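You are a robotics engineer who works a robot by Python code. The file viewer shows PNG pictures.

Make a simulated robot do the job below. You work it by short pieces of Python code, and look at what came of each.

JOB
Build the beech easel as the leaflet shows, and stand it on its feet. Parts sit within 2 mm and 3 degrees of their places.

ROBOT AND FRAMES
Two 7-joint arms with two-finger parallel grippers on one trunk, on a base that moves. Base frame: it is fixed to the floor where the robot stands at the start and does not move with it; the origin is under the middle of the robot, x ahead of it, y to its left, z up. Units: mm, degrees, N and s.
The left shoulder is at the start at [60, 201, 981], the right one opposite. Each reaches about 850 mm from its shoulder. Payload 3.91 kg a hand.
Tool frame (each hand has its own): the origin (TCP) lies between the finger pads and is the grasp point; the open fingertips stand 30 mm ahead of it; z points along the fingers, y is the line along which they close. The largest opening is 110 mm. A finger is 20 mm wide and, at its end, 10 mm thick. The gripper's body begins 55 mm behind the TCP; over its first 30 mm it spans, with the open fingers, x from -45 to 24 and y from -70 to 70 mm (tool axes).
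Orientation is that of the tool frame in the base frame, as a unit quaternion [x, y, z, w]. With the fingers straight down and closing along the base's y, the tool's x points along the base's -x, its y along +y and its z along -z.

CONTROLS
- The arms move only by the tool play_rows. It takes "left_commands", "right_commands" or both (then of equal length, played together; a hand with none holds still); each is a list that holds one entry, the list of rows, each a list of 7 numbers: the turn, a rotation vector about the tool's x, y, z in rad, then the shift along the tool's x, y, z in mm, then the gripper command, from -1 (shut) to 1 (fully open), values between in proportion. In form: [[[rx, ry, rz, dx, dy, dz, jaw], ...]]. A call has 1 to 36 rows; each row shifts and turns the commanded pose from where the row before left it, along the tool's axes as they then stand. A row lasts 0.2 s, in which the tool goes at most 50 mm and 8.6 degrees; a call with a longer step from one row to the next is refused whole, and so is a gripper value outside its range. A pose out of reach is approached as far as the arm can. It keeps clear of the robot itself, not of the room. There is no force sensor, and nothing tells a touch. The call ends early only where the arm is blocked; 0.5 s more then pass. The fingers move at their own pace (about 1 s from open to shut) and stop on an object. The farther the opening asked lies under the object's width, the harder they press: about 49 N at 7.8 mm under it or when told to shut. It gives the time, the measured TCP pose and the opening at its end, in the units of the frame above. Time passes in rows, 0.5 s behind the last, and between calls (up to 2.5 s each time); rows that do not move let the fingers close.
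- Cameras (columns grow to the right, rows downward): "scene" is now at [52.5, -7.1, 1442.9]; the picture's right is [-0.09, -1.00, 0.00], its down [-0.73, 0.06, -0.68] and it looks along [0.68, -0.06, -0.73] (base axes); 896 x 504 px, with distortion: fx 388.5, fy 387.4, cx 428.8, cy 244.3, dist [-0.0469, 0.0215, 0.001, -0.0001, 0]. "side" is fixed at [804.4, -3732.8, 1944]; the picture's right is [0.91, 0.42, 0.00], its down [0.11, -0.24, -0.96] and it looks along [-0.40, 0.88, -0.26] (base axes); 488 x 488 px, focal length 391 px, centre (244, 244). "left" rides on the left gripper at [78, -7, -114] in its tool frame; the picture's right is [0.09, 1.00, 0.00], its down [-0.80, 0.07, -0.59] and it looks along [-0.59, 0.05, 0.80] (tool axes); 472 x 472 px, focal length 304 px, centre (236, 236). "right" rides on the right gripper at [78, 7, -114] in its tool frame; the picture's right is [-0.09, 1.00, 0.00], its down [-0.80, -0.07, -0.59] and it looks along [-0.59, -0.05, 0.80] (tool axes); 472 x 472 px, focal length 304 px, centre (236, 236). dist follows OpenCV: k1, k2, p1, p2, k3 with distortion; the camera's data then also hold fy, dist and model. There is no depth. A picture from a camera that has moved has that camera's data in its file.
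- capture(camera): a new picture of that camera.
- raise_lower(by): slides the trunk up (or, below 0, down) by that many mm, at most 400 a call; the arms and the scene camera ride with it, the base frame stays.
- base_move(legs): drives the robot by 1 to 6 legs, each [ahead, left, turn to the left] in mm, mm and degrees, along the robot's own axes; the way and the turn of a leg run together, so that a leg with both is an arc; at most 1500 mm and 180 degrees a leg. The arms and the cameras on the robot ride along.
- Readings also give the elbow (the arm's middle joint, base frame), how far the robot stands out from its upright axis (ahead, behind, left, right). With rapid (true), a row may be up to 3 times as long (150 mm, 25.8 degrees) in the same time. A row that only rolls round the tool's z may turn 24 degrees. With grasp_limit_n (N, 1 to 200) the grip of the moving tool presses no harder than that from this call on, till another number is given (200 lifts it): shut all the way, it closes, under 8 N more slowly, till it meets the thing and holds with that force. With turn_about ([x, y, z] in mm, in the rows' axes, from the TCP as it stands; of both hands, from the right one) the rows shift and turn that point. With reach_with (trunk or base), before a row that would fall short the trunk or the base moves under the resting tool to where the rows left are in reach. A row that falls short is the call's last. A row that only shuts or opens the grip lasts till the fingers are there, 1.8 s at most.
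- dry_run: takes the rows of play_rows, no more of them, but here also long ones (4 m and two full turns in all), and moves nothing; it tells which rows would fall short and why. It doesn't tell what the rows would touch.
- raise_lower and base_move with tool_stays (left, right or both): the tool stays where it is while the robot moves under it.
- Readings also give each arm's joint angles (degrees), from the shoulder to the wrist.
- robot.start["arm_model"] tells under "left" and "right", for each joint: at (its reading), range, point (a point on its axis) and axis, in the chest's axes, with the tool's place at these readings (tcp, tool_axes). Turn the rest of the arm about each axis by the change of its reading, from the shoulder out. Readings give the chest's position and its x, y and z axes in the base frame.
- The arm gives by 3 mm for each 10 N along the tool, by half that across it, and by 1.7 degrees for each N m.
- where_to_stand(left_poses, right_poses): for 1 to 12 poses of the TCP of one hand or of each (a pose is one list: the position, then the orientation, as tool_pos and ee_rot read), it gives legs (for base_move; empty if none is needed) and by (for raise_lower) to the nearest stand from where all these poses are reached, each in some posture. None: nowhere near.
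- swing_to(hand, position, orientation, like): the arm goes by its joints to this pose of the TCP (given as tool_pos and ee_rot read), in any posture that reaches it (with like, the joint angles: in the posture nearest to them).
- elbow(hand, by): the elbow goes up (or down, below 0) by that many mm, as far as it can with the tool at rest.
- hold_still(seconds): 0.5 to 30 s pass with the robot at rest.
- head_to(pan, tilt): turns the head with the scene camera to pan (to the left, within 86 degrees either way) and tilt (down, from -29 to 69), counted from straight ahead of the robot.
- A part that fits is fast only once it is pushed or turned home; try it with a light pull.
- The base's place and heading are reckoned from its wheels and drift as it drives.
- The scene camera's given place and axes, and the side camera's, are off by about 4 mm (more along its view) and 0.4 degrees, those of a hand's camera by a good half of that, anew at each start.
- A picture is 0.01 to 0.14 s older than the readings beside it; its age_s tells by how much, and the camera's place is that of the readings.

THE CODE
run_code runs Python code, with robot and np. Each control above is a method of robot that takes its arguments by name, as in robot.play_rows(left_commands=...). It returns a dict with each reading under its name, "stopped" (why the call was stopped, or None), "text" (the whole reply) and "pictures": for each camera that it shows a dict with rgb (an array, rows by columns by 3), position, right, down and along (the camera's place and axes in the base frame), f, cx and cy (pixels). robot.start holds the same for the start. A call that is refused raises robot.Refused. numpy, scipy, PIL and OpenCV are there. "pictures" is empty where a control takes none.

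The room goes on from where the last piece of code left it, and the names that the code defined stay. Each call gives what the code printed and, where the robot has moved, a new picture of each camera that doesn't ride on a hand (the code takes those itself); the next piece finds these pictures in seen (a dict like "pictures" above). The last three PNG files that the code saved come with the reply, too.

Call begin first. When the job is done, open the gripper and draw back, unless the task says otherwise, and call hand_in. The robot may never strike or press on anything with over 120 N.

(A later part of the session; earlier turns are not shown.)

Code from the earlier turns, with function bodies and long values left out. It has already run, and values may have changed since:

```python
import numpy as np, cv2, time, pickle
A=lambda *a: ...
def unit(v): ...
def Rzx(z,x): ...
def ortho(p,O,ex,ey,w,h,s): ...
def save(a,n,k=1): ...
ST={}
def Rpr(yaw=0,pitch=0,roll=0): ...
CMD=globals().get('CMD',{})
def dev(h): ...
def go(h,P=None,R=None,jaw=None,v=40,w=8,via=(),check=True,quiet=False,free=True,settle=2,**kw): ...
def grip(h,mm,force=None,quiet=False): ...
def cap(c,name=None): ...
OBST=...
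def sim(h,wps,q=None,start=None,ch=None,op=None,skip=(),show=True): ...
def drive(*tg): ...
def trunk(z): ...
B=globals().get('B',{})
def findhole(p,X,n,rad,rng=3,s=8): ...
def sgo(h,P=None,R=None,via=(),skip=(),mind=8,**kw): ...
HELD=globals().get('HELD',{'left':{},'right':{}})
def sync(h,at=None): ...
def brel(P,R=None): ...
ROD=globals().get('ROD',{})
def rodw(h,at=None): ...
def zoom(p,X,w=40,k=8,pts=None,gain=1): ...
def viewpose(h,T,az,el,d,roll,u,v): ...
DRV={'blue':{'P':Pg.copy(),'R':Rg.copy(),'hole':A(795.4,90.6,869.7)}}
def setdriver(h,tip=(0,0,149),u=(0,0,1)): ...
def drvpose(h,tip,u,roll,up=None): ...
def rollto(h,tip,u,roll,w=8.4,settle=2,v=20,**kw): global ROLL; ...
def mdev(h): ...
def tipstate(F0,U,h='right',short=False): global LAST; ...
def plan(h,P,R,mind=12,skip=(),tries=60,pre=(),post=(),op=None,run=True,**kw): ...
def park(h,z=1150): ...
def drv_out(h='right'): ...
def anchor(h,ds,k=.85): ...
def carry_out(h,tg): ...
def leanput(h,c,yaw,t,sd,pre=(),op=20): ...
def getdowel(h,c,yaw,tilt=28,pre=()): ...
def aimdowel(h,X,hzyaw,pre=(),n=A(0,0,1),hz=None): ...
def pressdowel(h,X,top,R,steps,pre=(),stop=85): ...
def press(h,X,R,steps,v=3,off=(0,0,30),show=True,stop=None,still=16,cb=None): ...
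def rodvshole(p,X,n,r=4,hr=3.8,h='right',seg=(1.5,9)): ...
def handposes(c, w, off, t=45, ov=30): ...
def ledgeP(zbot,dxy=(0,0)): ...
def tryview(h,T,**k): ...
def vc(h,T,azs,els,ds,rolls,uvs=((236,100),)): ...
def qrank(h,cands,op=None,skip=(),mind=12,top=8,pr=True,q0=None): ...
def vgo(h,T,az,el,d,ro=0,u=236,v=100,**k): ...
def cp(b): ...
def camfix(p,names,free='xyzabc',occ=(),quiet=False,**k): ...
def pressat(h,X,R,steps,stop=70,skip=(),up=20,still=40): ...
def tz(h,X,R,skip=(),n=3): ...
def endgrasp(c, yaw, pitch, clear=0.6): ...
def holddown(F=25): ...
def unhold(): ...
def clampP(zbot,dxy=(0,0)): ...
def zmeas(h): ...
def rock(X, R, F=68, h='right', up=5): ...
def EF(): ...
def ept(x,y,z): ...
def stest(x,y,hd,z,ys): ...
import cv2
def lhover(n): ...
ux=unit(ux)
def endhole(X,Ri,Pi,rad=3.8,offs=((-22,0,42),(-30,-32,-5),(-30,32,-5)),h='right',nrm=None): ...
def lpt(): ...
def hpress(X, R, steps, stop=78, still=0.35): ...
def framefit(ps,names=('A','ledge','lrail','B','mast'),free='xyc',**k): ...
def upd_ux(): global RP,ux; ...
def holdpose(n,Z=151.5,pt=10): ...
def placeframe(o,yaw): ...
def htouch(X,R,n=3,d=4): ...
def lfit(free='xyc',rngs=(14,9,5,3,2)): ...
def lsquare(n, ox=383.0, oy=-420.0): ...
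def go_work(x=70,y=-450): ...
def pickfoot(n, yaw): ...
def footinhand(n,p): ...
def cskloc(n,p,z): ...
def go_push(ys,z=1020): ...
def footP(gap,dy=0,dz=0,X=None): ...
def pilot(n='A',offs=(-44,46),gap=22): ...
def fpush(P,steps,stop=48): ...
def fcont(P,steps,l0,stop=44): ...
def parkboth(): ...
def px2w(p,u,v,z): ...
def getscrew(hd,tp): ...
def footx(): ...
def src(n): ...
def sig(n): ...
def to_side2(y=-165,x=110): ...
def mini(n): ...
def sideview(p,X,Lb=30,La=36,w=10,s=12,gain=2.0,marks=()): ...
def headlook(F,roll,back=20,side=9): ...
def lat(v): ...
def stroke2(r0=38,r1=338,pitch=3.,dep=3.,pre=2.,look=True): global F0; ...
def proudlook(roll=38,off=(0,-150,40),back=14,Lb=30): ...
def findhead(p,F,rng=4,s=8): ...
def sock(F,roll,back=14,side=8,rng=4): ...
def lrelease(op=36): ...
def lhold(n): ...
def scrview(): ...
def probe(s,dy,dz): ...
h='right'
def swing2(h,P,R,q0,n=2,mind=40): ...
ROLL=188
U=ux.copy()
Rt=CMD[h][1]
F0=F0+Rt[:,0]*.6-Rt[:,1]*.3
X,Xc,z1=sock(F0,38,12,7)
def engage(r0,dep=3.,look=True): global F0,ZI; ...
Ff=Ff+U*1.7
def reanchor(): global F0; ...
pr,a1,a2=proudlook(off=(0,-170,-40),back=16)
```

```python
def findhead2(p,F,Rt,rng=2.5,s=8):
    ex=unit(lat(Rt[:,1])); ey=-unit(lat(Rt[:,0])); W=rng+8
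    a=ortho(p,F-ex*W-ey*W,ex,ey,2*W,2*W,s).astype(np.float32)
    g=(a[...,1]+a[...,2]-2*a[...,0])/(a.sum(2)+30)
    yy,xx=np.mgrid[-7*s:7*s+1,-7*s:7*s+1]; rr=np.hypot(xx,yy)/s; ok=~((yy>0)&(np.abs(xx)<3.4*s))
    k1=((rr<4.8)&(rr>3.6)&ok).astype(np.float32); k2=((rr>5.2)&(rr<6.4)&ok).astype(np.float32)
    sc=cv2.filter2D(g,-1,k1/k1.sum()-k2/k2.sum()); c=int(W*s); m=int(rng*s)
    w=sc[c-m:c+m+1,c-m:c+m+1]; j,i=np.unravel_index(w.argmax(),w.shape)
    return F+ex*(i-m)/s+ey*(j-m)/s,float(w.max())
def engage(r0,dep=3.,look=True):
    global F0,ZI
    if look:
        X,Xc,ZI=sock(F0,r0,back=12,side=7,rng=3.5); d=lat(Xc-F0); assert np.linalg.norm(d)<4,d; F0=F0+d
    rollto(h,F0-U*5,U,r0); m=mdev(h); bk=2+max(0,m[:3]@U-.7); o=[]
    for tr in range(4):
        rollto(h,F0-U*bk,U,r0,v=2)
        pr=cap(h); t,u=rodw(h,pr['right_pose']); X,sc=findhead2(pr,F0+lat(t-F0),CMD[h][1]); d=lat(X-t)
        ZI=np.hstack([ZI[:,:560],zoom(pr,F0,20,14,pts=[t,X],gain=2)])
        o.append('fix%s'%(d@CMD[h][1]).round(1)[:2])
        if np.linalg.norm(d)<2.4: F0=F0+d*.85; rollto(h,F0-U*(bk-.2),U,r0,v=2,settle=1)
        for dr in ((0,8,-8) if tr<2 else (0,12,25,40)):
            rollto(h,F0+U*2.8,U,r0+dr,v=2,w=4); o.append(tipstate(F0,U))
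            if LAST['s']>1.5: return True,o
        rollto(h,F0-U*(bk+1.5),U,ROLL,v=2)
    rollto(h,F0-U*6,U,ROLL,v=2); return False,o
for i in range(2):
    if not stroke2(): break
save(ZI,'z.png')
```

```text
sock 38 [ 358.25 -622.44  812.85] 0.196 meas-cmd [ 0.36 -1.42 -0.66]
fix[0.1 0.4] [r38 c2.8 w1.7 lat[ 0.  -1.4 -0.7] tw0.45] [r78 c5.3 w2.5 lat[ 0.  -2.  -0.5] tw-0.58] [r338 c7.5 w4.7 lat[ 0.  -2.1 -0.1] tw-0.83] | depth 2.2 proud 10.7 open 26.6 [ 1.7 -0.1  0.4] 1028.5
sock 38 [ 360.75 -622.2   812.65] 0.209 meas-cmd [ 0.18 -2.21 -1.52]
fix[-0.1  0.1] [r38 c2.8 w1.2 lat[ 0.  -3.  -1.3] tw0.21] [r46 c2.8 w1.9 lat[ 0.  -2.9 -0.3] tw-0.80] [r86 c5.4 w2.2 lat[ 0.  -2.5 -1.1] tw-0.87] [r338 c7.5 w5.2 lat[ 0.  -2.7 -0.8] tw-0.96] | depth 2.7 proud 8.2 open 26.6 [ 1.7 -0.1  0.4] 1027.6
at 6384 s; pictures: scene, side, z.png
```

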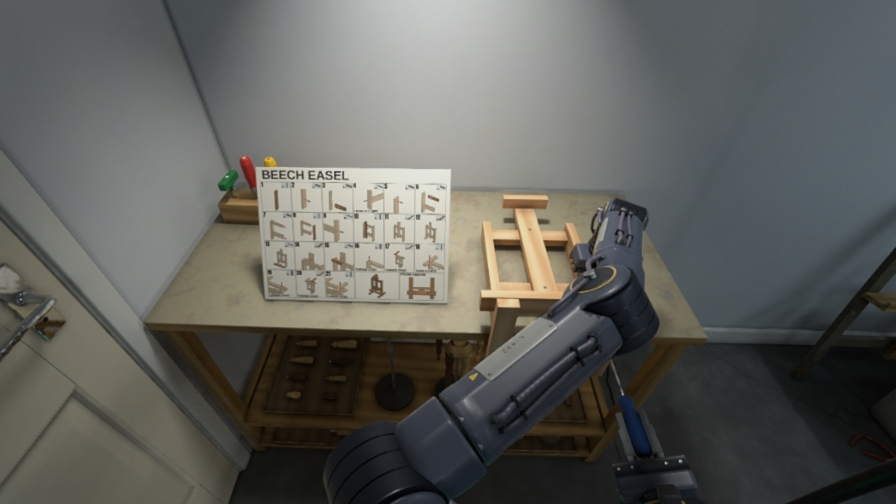

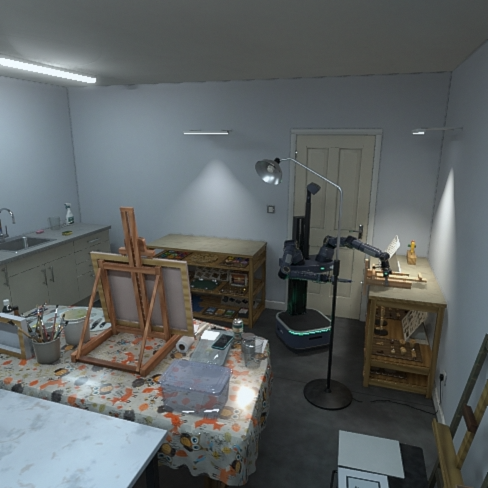

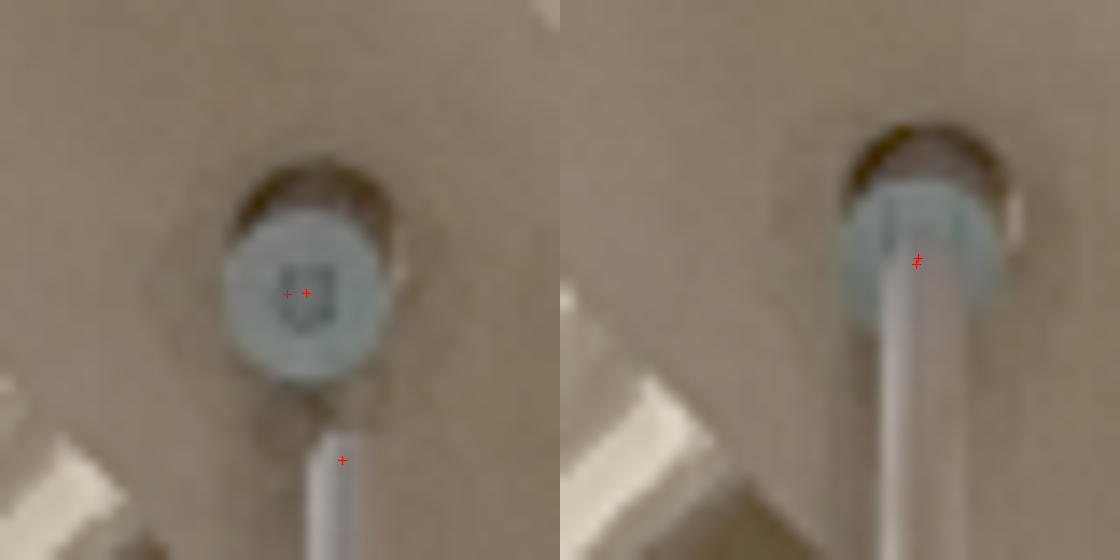

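```python
F0=F0-U*.7; Ff=Ff-U*.7
print(reanchor())
for i in range(2):
    if not stroke2(): break
pr,a1,a2=proudlook(off=(0,-170,-40),back=16); save(a1,'r.png'); print(dev('left'),(Ff-F0)@U)
```

```text
[ 1.94 -1.18 -1.04  0.28  0.01  0.02]
sock 38 [ 362.55 -622.69  813.48] 0.204 meas-cmd [-0.03 -0.71 -0.56]
fix[-0.5 -0.4] [r38 c2.8 w2.1 lat[ 0.  -1.3 -0.3] tw-0.16] [r78 c5.3 w3.1 lat[ 0.  -1.4  0. ] tw-1.52] [r338 c7.5 w4.9 lat[ 0.  -1.7 -1.2] tw-1.14] | depth 2.4 proud 5.7 open 26.6 [ 0.9 -0.2  0.9] 1028.2
sock 38 [ 365.05 -623.09  812.16] 0.211 meas-cmd [-0.16 -2.48 -1.57]
fix[ 0.2 -0.1] [r38 c2.8 w2.7 lat[ 0.  -2.  -0.7] tw0.21] [r78 c5.3 w3.8 lat[ 0.  -2.5 -0.1] tw1.01] [r338 c7.5 w7.5 lat[ 0.  -1.9 -1.8] tw-1.35] | depth 5.0 proud 3.2 open 26.6 [2.1 1.7 0.2] 1027.6
(array([2. , 1.7, 0.5]), array([ 0.6, -0.1, -0.1])) 3.17064040121873
at 6443 s; pictures: scene, side, r.png
```

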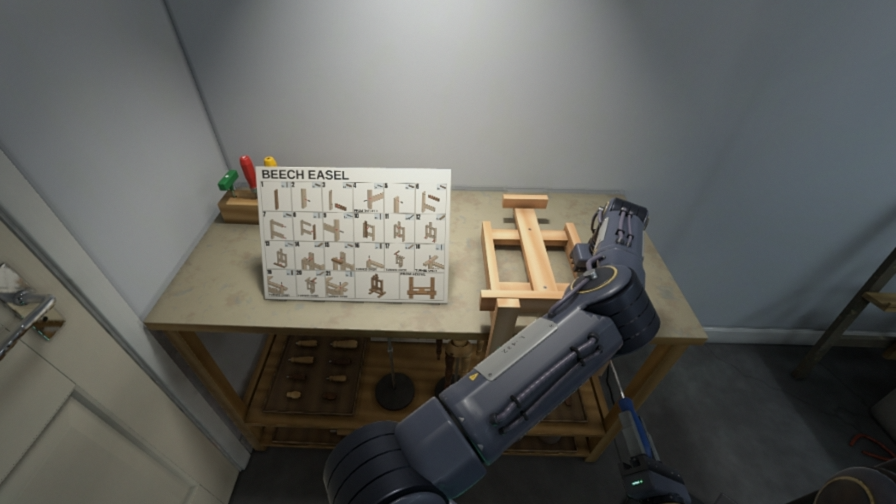

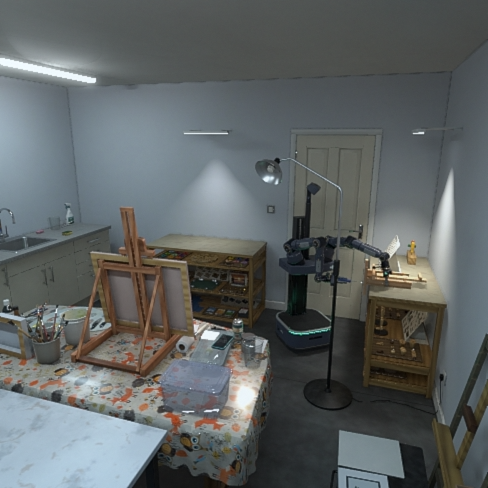

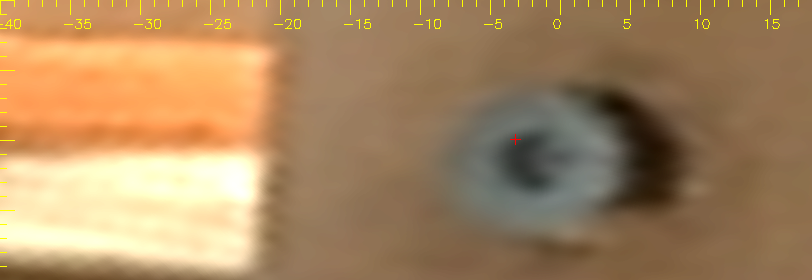

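```python
F0=F0+U*.8; Ff=Ff+U*(4.6-(Ff-F0)@U)
def finish2(r0,rem,pitch=3.,lim=-2.7,dep=3.,pre=2.,rmax=300,fine=10,coarse=30,dop=.6):
    global F0
    o=[tipstate(F0,U)]; lat0=LAST['lat'].copy(); ro=r0; op0=ST[h+'_opening']; done=''; smax=-9
    while ro<r0+rmax-1:
        adv=(ro-r0)*pitch/360; ro+=min(coarse if adv<rem-.8 else fine,r0+rmax-ro)
        rollto(h,F0+U*(dep+pre+min(rem+.3,(ro-r0)*pitch/360)),U,ro,w=5); o.append(tipstate(F0,U)+' %.1f'%ST[h+'_opening']); op0=min(op0,ST[h+'_opening']); smax=max(smax,LAST['s'])
        if LAST['tw']<lim: done='twist'
        elif ST[h+'_opening']>op0+dop: done='handle rolls'
        elif np.linalg.norm(LAST['lat']-lat0)>3: done='drift'
        elif LAST['s']<smax-2.3: done='rides out'
        if done: break
    print(*o,sep='\n'); tw=LAST['tw']; F0=F0+U*min(rem+.3,(ro-r0)*pitch/360)
    rollto(h,F0+U*dep,U,ro-2+tw,w=3,v=2); rollto(h,F0-U*6,U,ROLL,v=2); print('end:',done or 'not yet',tipstate(F0,U),ST[h+'_opening'])
    return done
print(reanchor())
if stroke2():
    ok,o=engage(38); print(ok,o)
    if ok: print(finish2(ROLL,2.0,rmax=338-ROLL))
pr,a1,a2=proudlook(off=(0,-170,-40),back=16); save(a1,'z.png'); save(a2,'r.png'); print(dev('left'),(Ff-F0)@U)
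```

```text
[ 0.88 -1.03 -0.63  0.09  0.01  0.06]
sock 38 [ 368.35 -621.94  812.83] 0.204 meas-cmd [-0.11 -0.77 -0.13]
fix[1.1 0.3] [r38 c2.8 w2.1 lat[ 0.  -0.2 -0.8] tw-0.21] [r78 c5.3 w2.7 lat[ 0.  -1.1  0.2] tw-1.64] [r338 c7.5 w5.0 lat[ 0.  -0.7 -0.8] tw-1.76] | depth 2.5 proud 2.1 open 26.6 [-0.6 -0.   0.4] 1027.2
sock 38 [ 370.85 -622.8   812.96] 0.199 meas-cmd [ 1.35 -2.13  0.35]
True ['fix[0.6 0.4]', '[r38 c2.8 w1.2 lat[ 0.  -1.6  0.8] tw-0.29]', '[r46 c2.8 w0.6 lat[ 0.  -2.   1.2] tw-1.71]', '[r30 c2.8 w2.6 lat[ 0.  -1.8  0.9] tw2.23]']
[r30 c2.8 w2.6 lat[ 0.  -1.8  0.9] tw2.23]
[r60 c5.2 w2.5 lat[ 0.  -1.6  0.8] tw-1.74] 26.6
[r90 c5.5 w3.0 lat[ 0.  -1.6  1. ] tw-1.70] 26.6
[r120 c5.7 w3.7 lat[ 0.  -3.1  1.3] tw-2.19] 26.8
[r150 c6.0 w3.8 lat[ 0.  -5.6 -2. ] tw-1.94] 30.6
end: handle rolls [r146 c-6.0 w-5.5 lat[ 0.  -2.7 -1.4] tw0.48] 30.6
handle rolls
(array([0.7, 0.7, 0.5]), array([ 0.5, -0.1, -0.2])) 1.10000000000008
at 6490 s; pictures: scene, side, z.png, r.png
```

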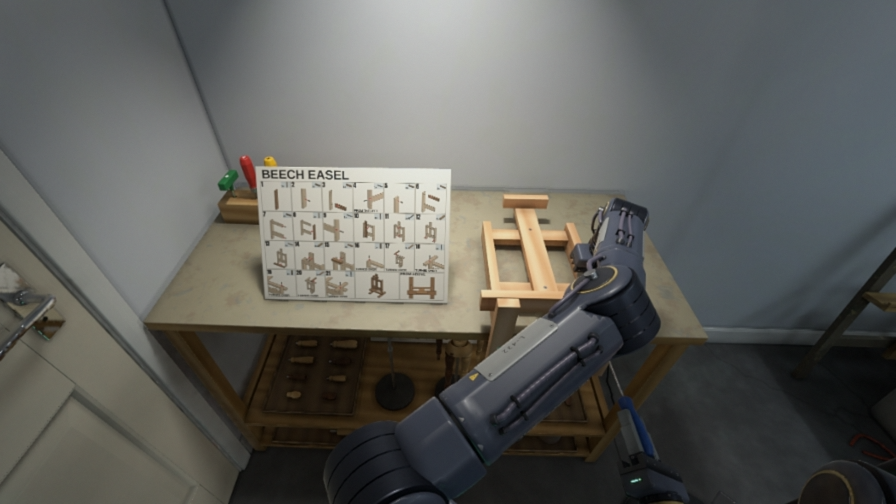

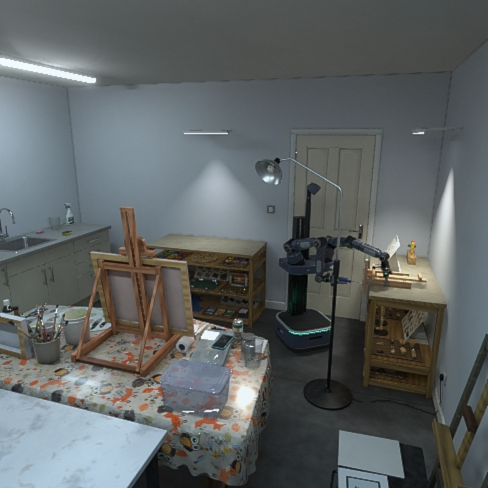

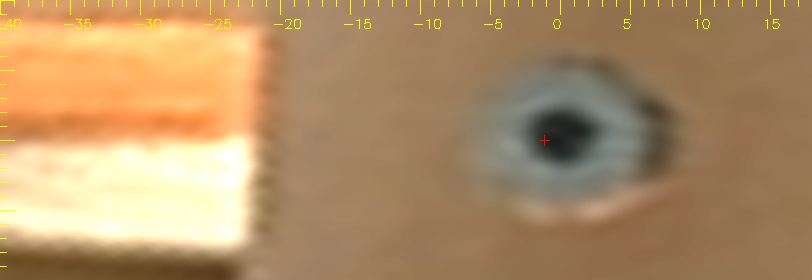

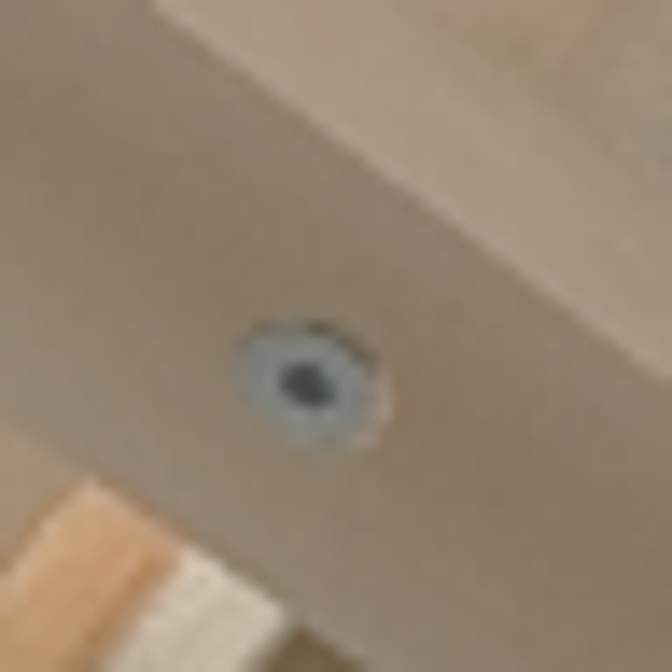

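```python
rollto(h,F0-U*120+A([0,-40,0]),U,188); sync(h); B.pop('scr',None)
lrelease(40); lfit(); Ff=ept(209.3,15,-20)
cs=qrank('left',vc('left',Ff,(-90,-88),(30,42,55),(250,290),(0,30,-30,60),((236,100),(160,100),(310,100))),mind=30,top=12)
```

```text
left opening 40.0 dev [0.6 0.8 0.8] [ 0.   0.1 -0.2]
fit xyc [ 0.22 -0.3  -0.13] n 873 inl 0.91 c [ 559.6 -405.3  827.6] d [339.4  56.   20. ] ax [ 1.    -0.001  0.   ]
origin [ 389.558 -415.166  827.6  ] yaw -0.03
(-90, 42, 290, 0, 236, 100) 36 {'f1': (36, 'hand'), 'ledge': (38, 'hand'), 'f2': (40, 'hand')} [24, 20, 10, 104, 14, 32, -67]
(-90, 42, 290, 0, 160, 100) 34 {'ledge': (34, 'hand'), 'f1': (37, 'hand'), 'f2': (40, 'hand')} [21, 18, 9, 107, -5, 19, -49]
(-90, 42, 290, 0, 310, 100) 33 {'f1': (33, 'hand'), 'f2': (36, 'hand'), 'ledge': (64, 'hand')} [24, 22, 8, 100, 23, 46, -76]
(-90, 42, 290, 30, 236, 100) 32 {'f1': (32, 'hand'), 'f2': (33, 'hand'), 'ledge': (61, 'hand')} [25, 16, 15, 113, 5, 20, -86]
(-90, 42, 290, 30, 160, 100) 30 {'f1': (30, 'hand'), 'f2': (35, 'hand'), 'ledge': (59, 'hand')} [25, 15, 16, 117, -25, 4, -56]
(-90, 42, 290, 30, 310, 100) 35 {'f1': (35, 'hand'), 'f2': (49, 'hand'), 'ledge': (82, 'hand')} [22, 17, 11, 109, 10, 35, -92]
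(-90, 42, 290, 60, 236, 100) 33 {'f1': (33, 'hand'), 'f2': (49, 'hand'), 'ledge': (82, 'hand')} [39, 15, 30, 123, -15, 6, -97]
(-90, 42, 290, 60, 160, 100) 33 {'f1': (33, 'hand'), 'f2': (39, 'hand'), 'ledge': (84, 'hand')} [0, 14, -15, 127, -50, -18, -58]
(-90, 42, 290, 60, 310, 100) 35 {'f1': (35, 'hand'), 'f2': (72, 'hand'), 'ledge': (94, 'hand')} [24, 14, 15, 119, -4, 21, -107]
(-90, 55, 250, 60, 310, 100) 35 {'f2': (35, 'hand'), 'f1': (60, 'hand'), 'B': (73, 'hand')} [7, 25, 8, 106, -24, 36, -79]
(-90, 55, 290, 30, 310, 100) 30 {'f2': (30, 'hand'), 'f1': (84, 'hand'), 'ledge': (87, 'hand')} [9, 23, 7, 96, -7, 50, -68]
(-90, 55, 290, 60, 310, 100) 50 {'f2': (50, 'hand'), 'f1': (84, 'hand'), 'ledge': (98, 'hand')} [9, 19, 9, 107, -21, 40, -83]
25 of 144
at 6499 s; pictures: scene, side, o.png
```

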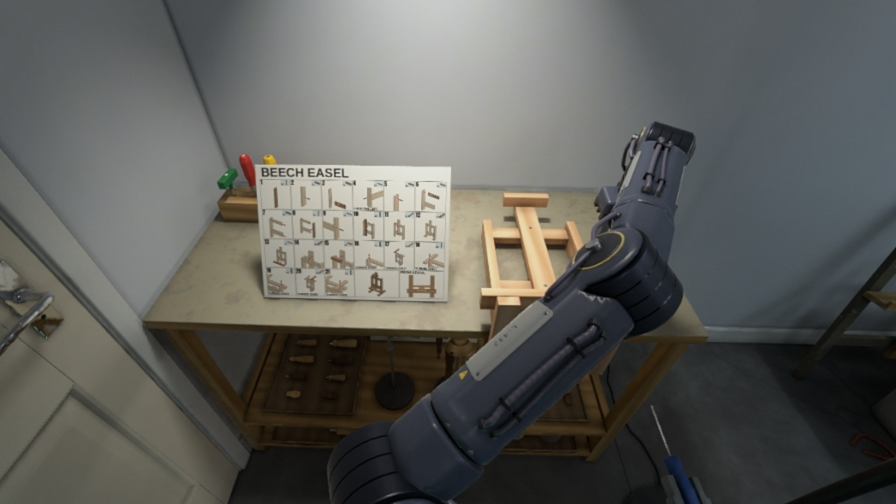

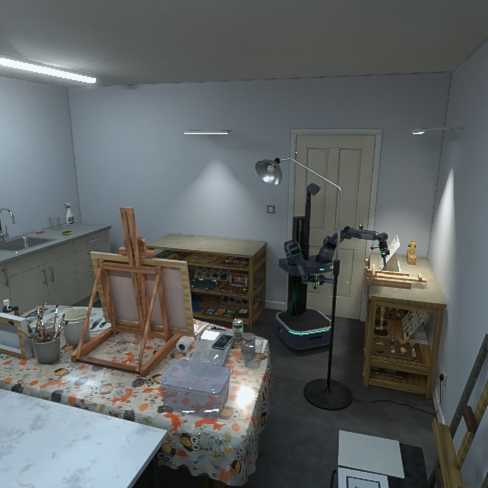

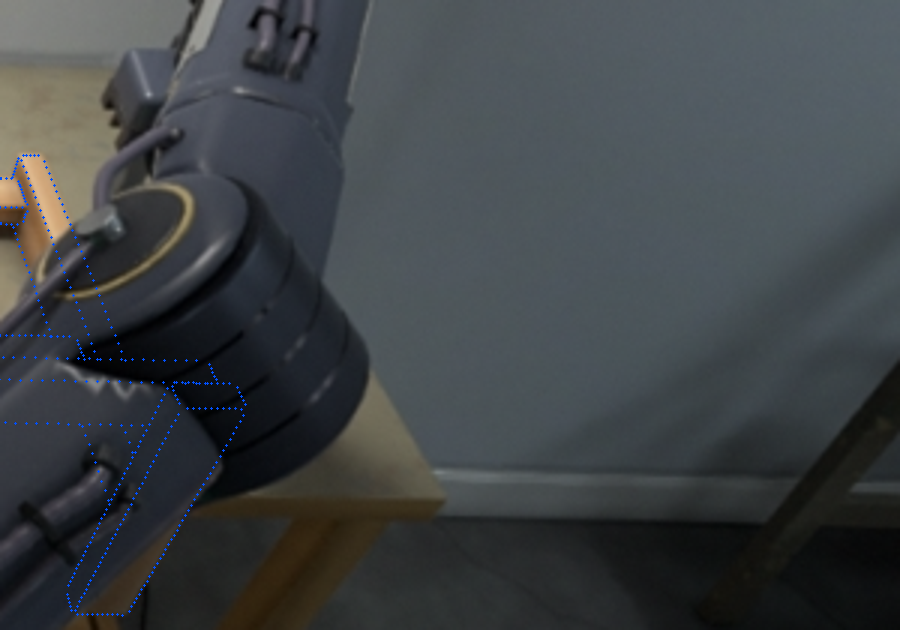

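```python
park('left')
P,R=viewpose('left',Ff-ux*2,-90,44,290,0,236,100); _=plan('left',P,R,mind=28); p1=cap('left'); print(p1['position'])
z1=zoom(p1,Ff,24,16,gain=1.8)
cs=qrank('left',vc('left',Ff,(-80,-75,-70),(10,20),(190,220,250),(30,),((236,100),(310,100))),mind=25,top=12)
save(z1,'z.png')
```

```text
plan left try 0 {}
left home None [-15.3, -9.9, 7.3, 93.2, -20.9, 94.3, 19.3]
plan left try 0 {}
[ 368.096 -417.923 1014.316]
(-75, 20, 220, 30, 310, 100) 26 {'f1': (26, 'hand'), 'f2': (35, 'hand'), 'A': (49, 'hand')} [34, 31, 20, 125, -44, -20, -36]
(-70, 10, 190, 30, 310, 100) 26 {'f2': (26, 'hand'), 'f1': (39, 'hand'), 'B': (46, 'hand')} [13, 40, -4, 125, -37, -47, -35]
(-70, 10, 220, 30, 236, 100) 29 {'f2': (29, 'hand'), 'f1': (32, 'hand'), 'B': (56, 'hand')} [7, 40, -11, 132, -23, -61, -42]
(-70, 10, 220, 30, 310, 100) 27 {'f1': (27, 'hand'), 'f2': (43, 'hand'), 'A': (66, 'hand')} [16, 37, -4, 131, -39, -49, -37]
(-70, 10, 250, 30, 236, 100) 26 {'f1': (26, 'hand'), 'f2': (59, 'hand'), 'ledge': (74, 'hand')} [10, 37, -13, 137, -26, -64, -43]
(-70, 10, 250, 30, 310, 100) 32 {'f1': (32, 'hand'), 'f2': (68, 'hand'), 'A': (76, 'hand')} [21, 34, -3, 135, -42, -50, -39]
(-70, 20, 220, 30, 310, 100) 34 {'f1': (34, 'hand'), 'f2': (37, 'hand'), 'B': (60, 'hand')} [14, 30, 0, 127, -37, -28, -31]
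(-70, 20, 250, 30, 236, 100) 28 {'f1': (28, 'hand'), 'f2': (44, 'hand'), 'ledge': (73, 'hand')} [-6, 29, -22, 134, -23, -43, -36]
(-70, 20, 250, 30, 310, 100) 33 {'f1': (33, 'hand'), 'f2': (58, 'hand'), 'A': (77, 'hand')} [21, 26, 5, 132, -38, -27, -34]
9 of 36
at 6507 s; pictures: scene, side, z.png
```

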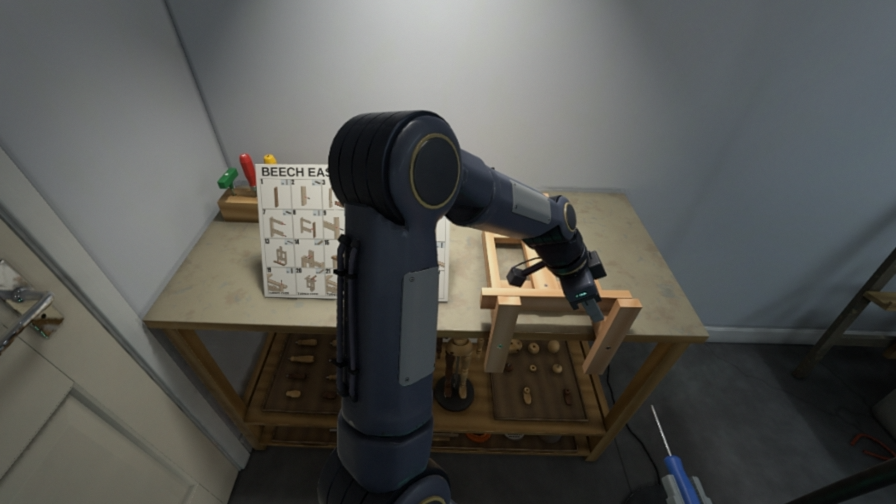

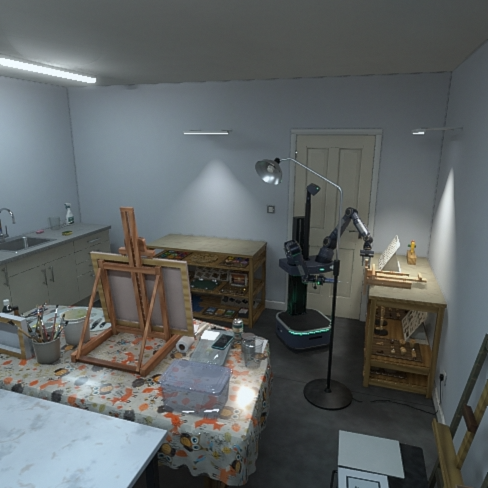

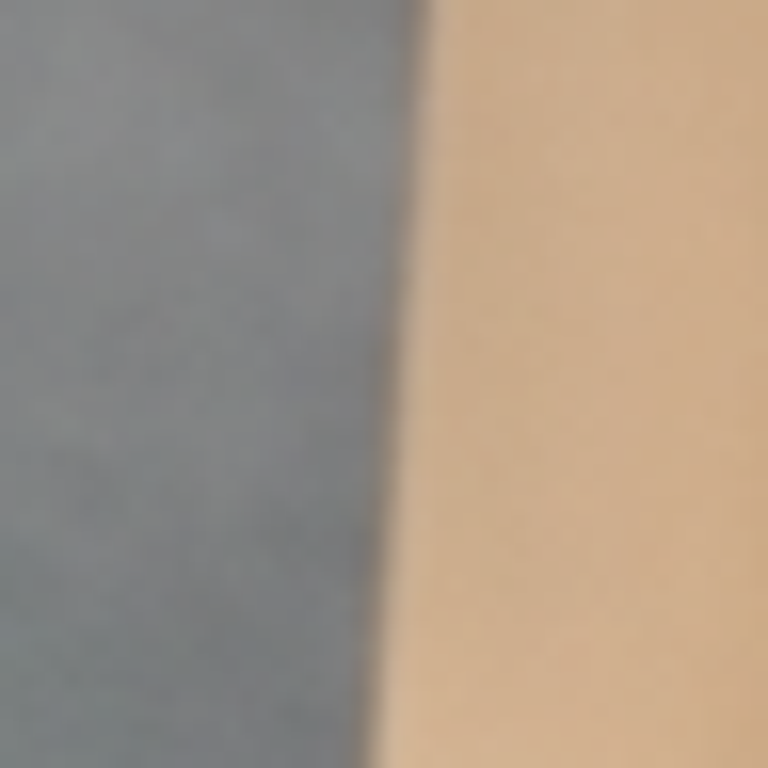

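```python
z0=zoom(p1,ept(209.3,0,0),45,8,gain=1.5)
P,R=viewpose('left',Ff,-70,20,220,30,310,100); _=plan('left',P,R,mind=26); p2=cap('left')
z2=zoom(p2,Ff,18,20,gain=1.8)
save(np.hstack([z0,z2]),'z.png')
```

```text
plan left try 4 {'f1': (26, 'hand'), 'f2': (28, 'hand')}
at 6509 s; pictures: scene, side, z.png
```

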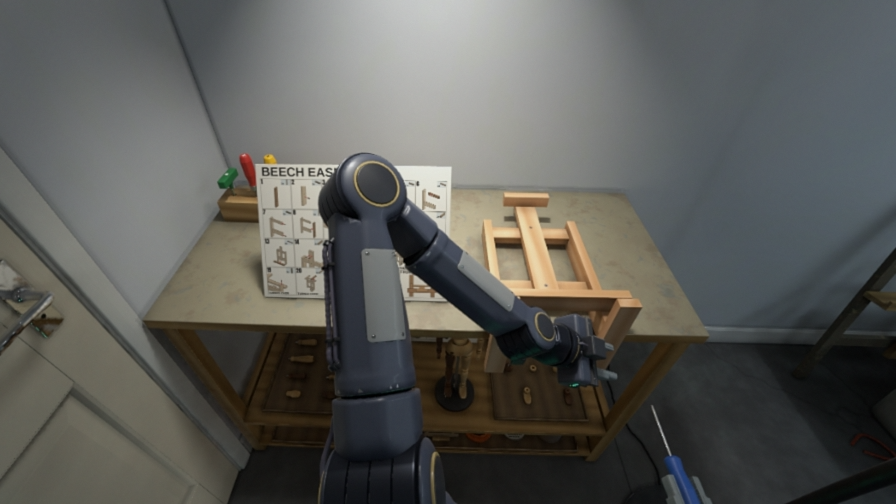

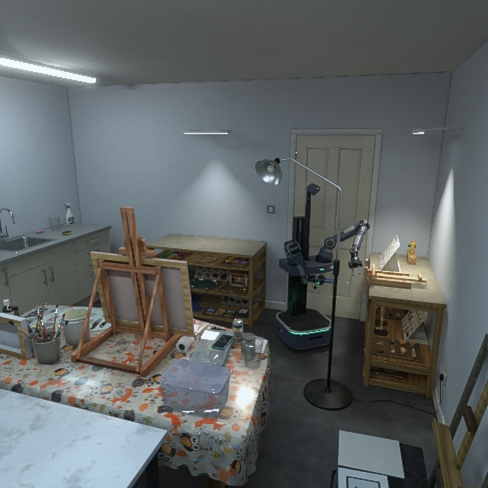

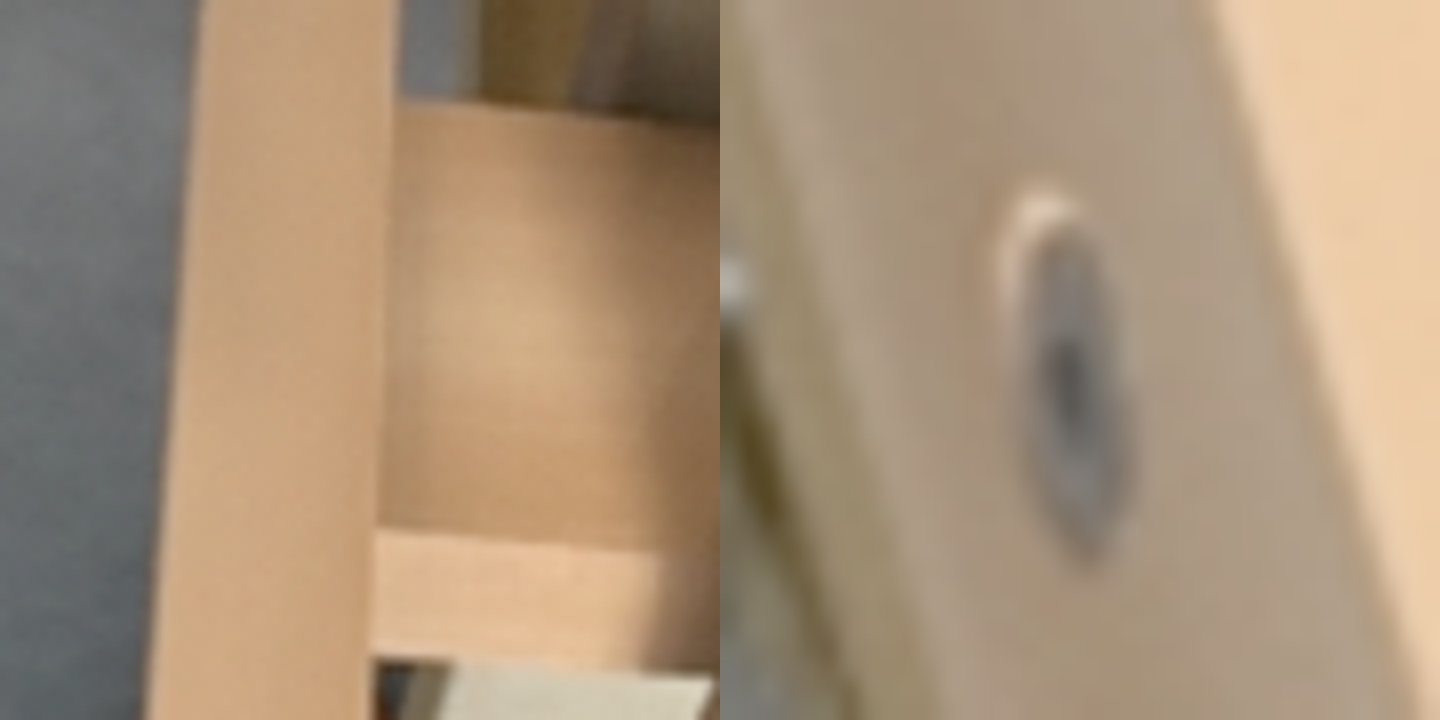

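```python
Pl,Rl=CMD['left']; sgo('left',Pl+A([-45,25,0]),Rl,quiet=True,mind=20)
Tc=Ff-U*48
print(sim(h,[drvpose(h,Tc,U,r_) for r_ in (188,98,8,98,188,278)],show=False)[2])
ims=[]
for r_ in (188,278,98,8):
    rollto(h,Tc,U,r_); pl=cap('left'); t,u=rodw(h,pl['right_pose']); print(tipstate(Tc,U),ST['right_opening'])
    ims.append(sideview(pl,t,Lb=60,La=14,gain=1.2,marks=[t,t-u*25,t-u*50]))
save(np.vstack(ims),'z.png'); pr=cap(h); t,u=rodw(h,pr['right_pose']); save(zoom(pr,t-u*40,50,8,pts=[t,t-u*40,t-u*70],gain=1.5),'r.png')
```

```text
{'f2': (48, 'held'), 'ohand': (50, 'hand')}
[r188 c-0.0 w0.4 lat[ 0.  -3.7 -1.3] tw0.08] 30.3
[r278 c-0.0 w-0.5 lat[ 0.  -4.7 -0.4] tw0.33] 30.3
[r98 c-0.0 w-1.0 lat[ 0.  -3.6 -2. ] tw0.35] 30.3
[r8 c-0.0 w-0.4 lat[ 0.  -3.2 -1.6] tw0.17] 30.3
at 6522 s; pictures: scene, side, z.png, r.png
```

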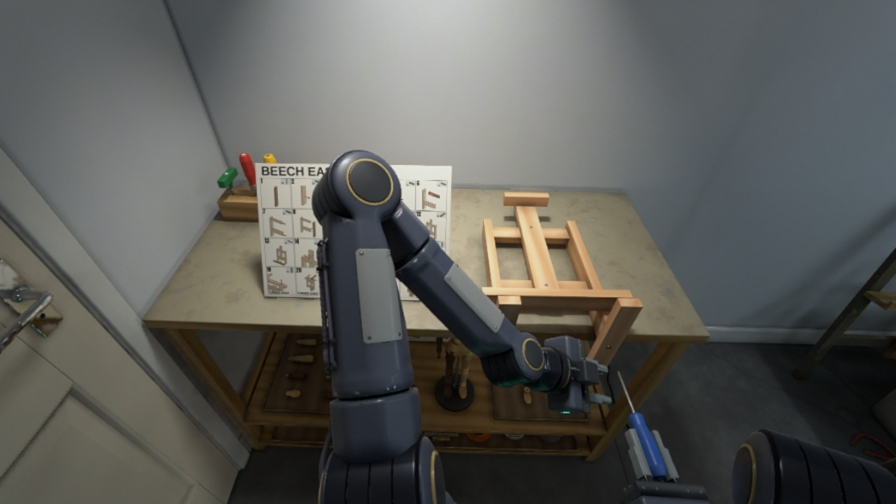

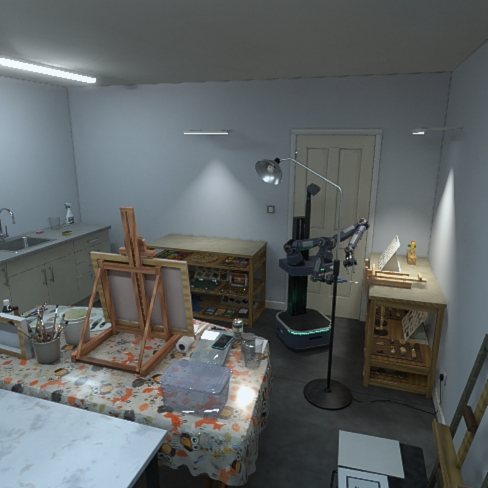

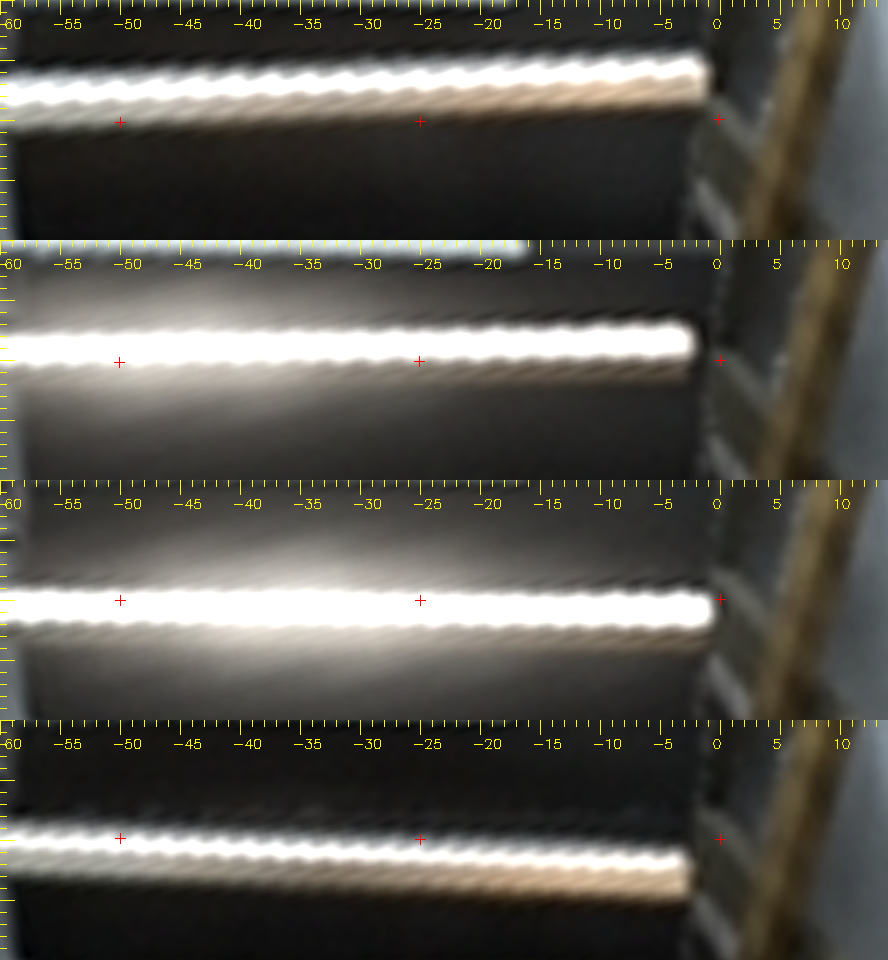

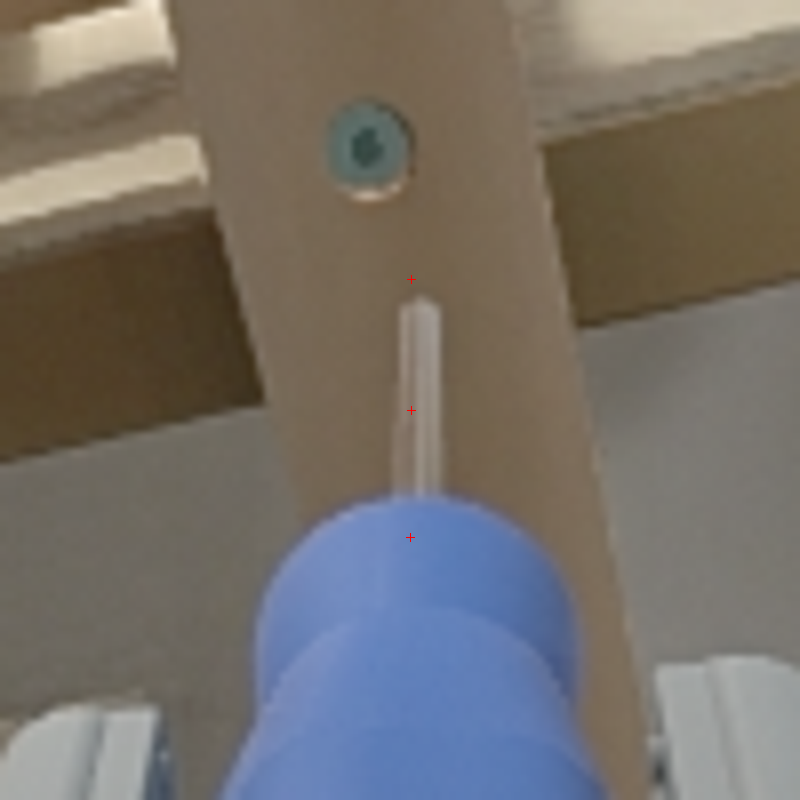

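```python
setdriver(h,(-2.7,0.6,147),(-0.033,0.008,1))
rollto(h,Ff-U*140,U,188)
Pl,Rl=CMD['left']; sgo('left',Pl+A([-30,30,70]),Rl,quiet=True,mind=20); park('left')
P,R=brel([400,-240,1160],Rpr(0,25))
swing2(h,P,R,[11.9,-8.9,24.7,101.5,-21.7,66.5,14.0],3)
trunk(1132); drive((-70,-200,10)); to_side2(); print(ST['right_opening'])
```

```text
plan left try 2 {}
left home None [-12.9, -9.8, 9.4, 93.1, -20.7, 94.3, 18.7]
{}
[ 13.  45.   9. 116. -47. -30.  -9.] [  90. -771.  854.]
jswing [ 13.  45.   9. 116. -47. -30.  -9.] 0.0 {}
None [12.0, 45.5, 8.2, 116.5, -46.7, -30.8, -8.8] 30.3
[ 12.  18.  17. 109. -34.  18.   2.] [  11. -843.  996.]
jswing [ 12.  18.  17. 109. -34.  18.   2.] 0.0 {}
None [12.1, 18.1, 16.4, 108.9, -35.0, 18.1, 3.0] 30.3
jswing [ 12.  -9.  24. 101. -21.  67.  13.] 0.0 {}
None [7.5, -8.9, 20.3, 101.0, -21.9, 67.3, 13.2] 30.3
base (array([ -66.2, -196.7]), np.float64(8.52), 1132.2)
base (array([ 113.1, -166.7]), np.float64(74.52), 1132.4)
register n 173 shift [-3.5   0.11  1.91] med res 0.19
register n 164 shift [ 0.08 -0.23  0.03] med res 0.18
(array([ 109.8, -166.9]), np.float64(76.45), 1132.4)
30.3
at 6565 s; pictures: scene, side
```

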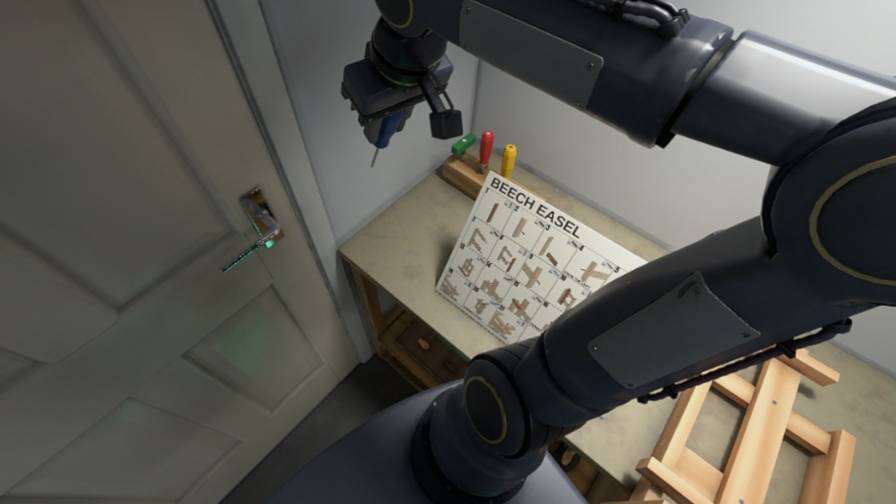

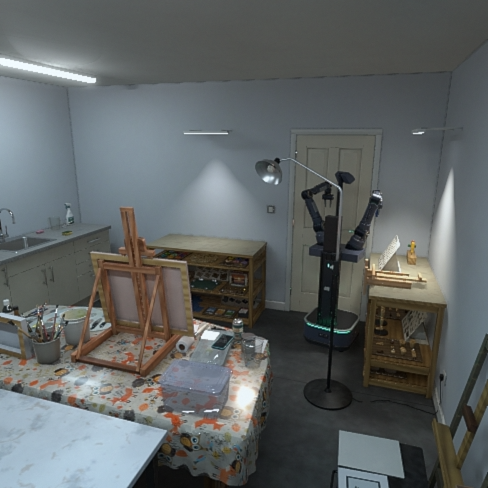

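```python
hole=DRV['blue']['hole']; rd=ROD[h]; Rv=Rpr(90,0)@Rzx(rd['u'],[1,0,0]).T; tp=lambda X: A(X)-Rv@rd['tip']
print(Rv@rd['u'])
sgo(h,tp(hole+A([0,0,28])),Rv,via=[(A([780,-60,1220.]),Rpr(70,30)),(A([790,0,1100.]),Rpr(85,5))],quiet=True)
ds=[mdev(h)]; go(h,tp(hole+A([0,0,25])),Rv,v=5,quiet=True); ds.append(mdev(h)); anchor(h,ds); go(h,tp(hole+A([0,0,24])),Rv,v=5,quiet=True)
p=cap(h); X,r_,sc,_=findhole(p,hole,[0,0,1],5,rng=6); t,u=rodw(h,p['right_pose']); print(X,r_,sc,t,u)
save(zoom(p,hole,40,9,pts=[X,t,t-u*40],gain=1.2),'z.png')
```

```text
[ 0. -0. -1.]
[795.525  90.85  869.7  ] 5.000000000000001 0.30856012624613305 [795.466  90.517 893.154] [-0.002 -0.001 -1.   ]
at 6571 s; pictures: scene, side, z.png
```

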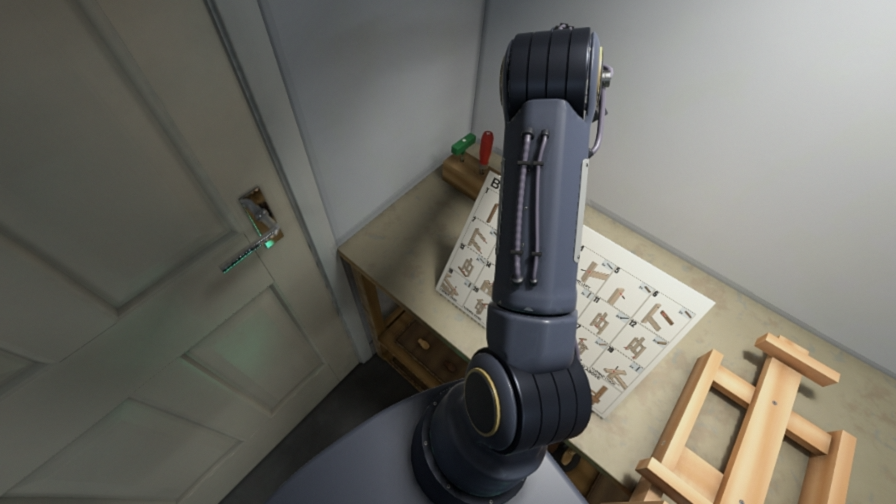

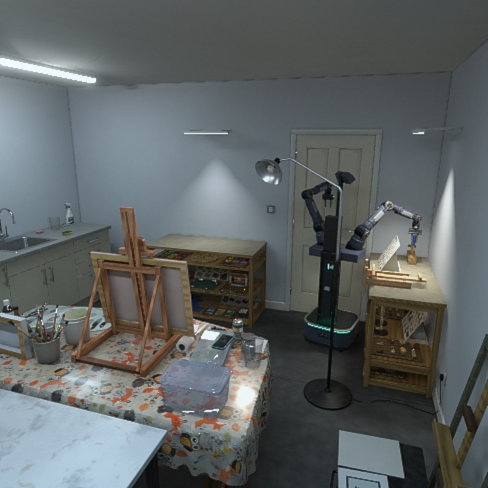

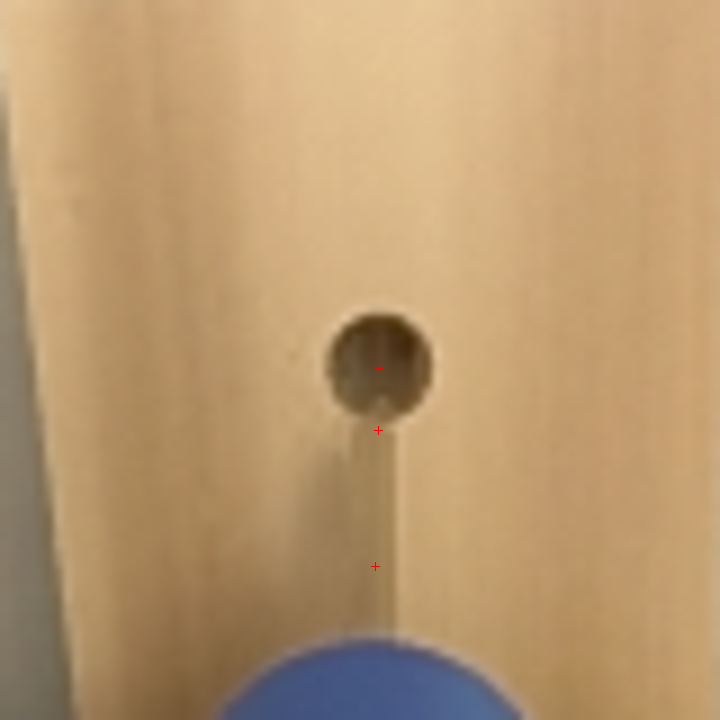

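```python
go(h,tp(X+A([0,0,6])),Rv,v=10,quiet=True); go(h,tp(X+A([0,0,-10])),Rv,v=5,quiet=True,free=False); print(dev(h)); assert abs(dev(h)[0][2])<2.5
go(h,tp([X[0],X[1],809]),Rv,v=12,free=False); go(h,tp([X[0],X[1],804.5]),Rv,v=2,free=False)
grip(h,48); HELD[h]={}; B.pop('drvh',None); B.pop('drvs',None)
go(h,A([X[0],X[1],1055]),Rv,v=20,quiet=True); OBST['blue']=DRV['blue']['ob']; DRV['blue']['hole']=X
p=cap(h); save(p['rgb'][:300],'r.png',2)
drv_out(); print(ST['right_joint angles'])
```

```text
(array([-0.9, -1.1, -0.2]), array([-0. ,  0.2,  0.3]))
right at [794.2  91.9 957. ] err [-0.8 -1.1  1. ] rot [-0.   0.2  0.3] open 30.3 elb [ 537.   21. 1323.] 
right at [795.1  93.4 952.1] err [0.1 0.4 0.6] rot [-0.   0.2  0.3] open 30.3 elb [ 537.   20. 1319.] 
right opening 48.6 dev [0.1 0.3 0.6] [ 0.3 -0.3  0.2]
[11.4, -9.5, 23.4, 101.5, -21.1, 66.8, 12.4]
at 6584 s; pictures: scene, side, r.png
```

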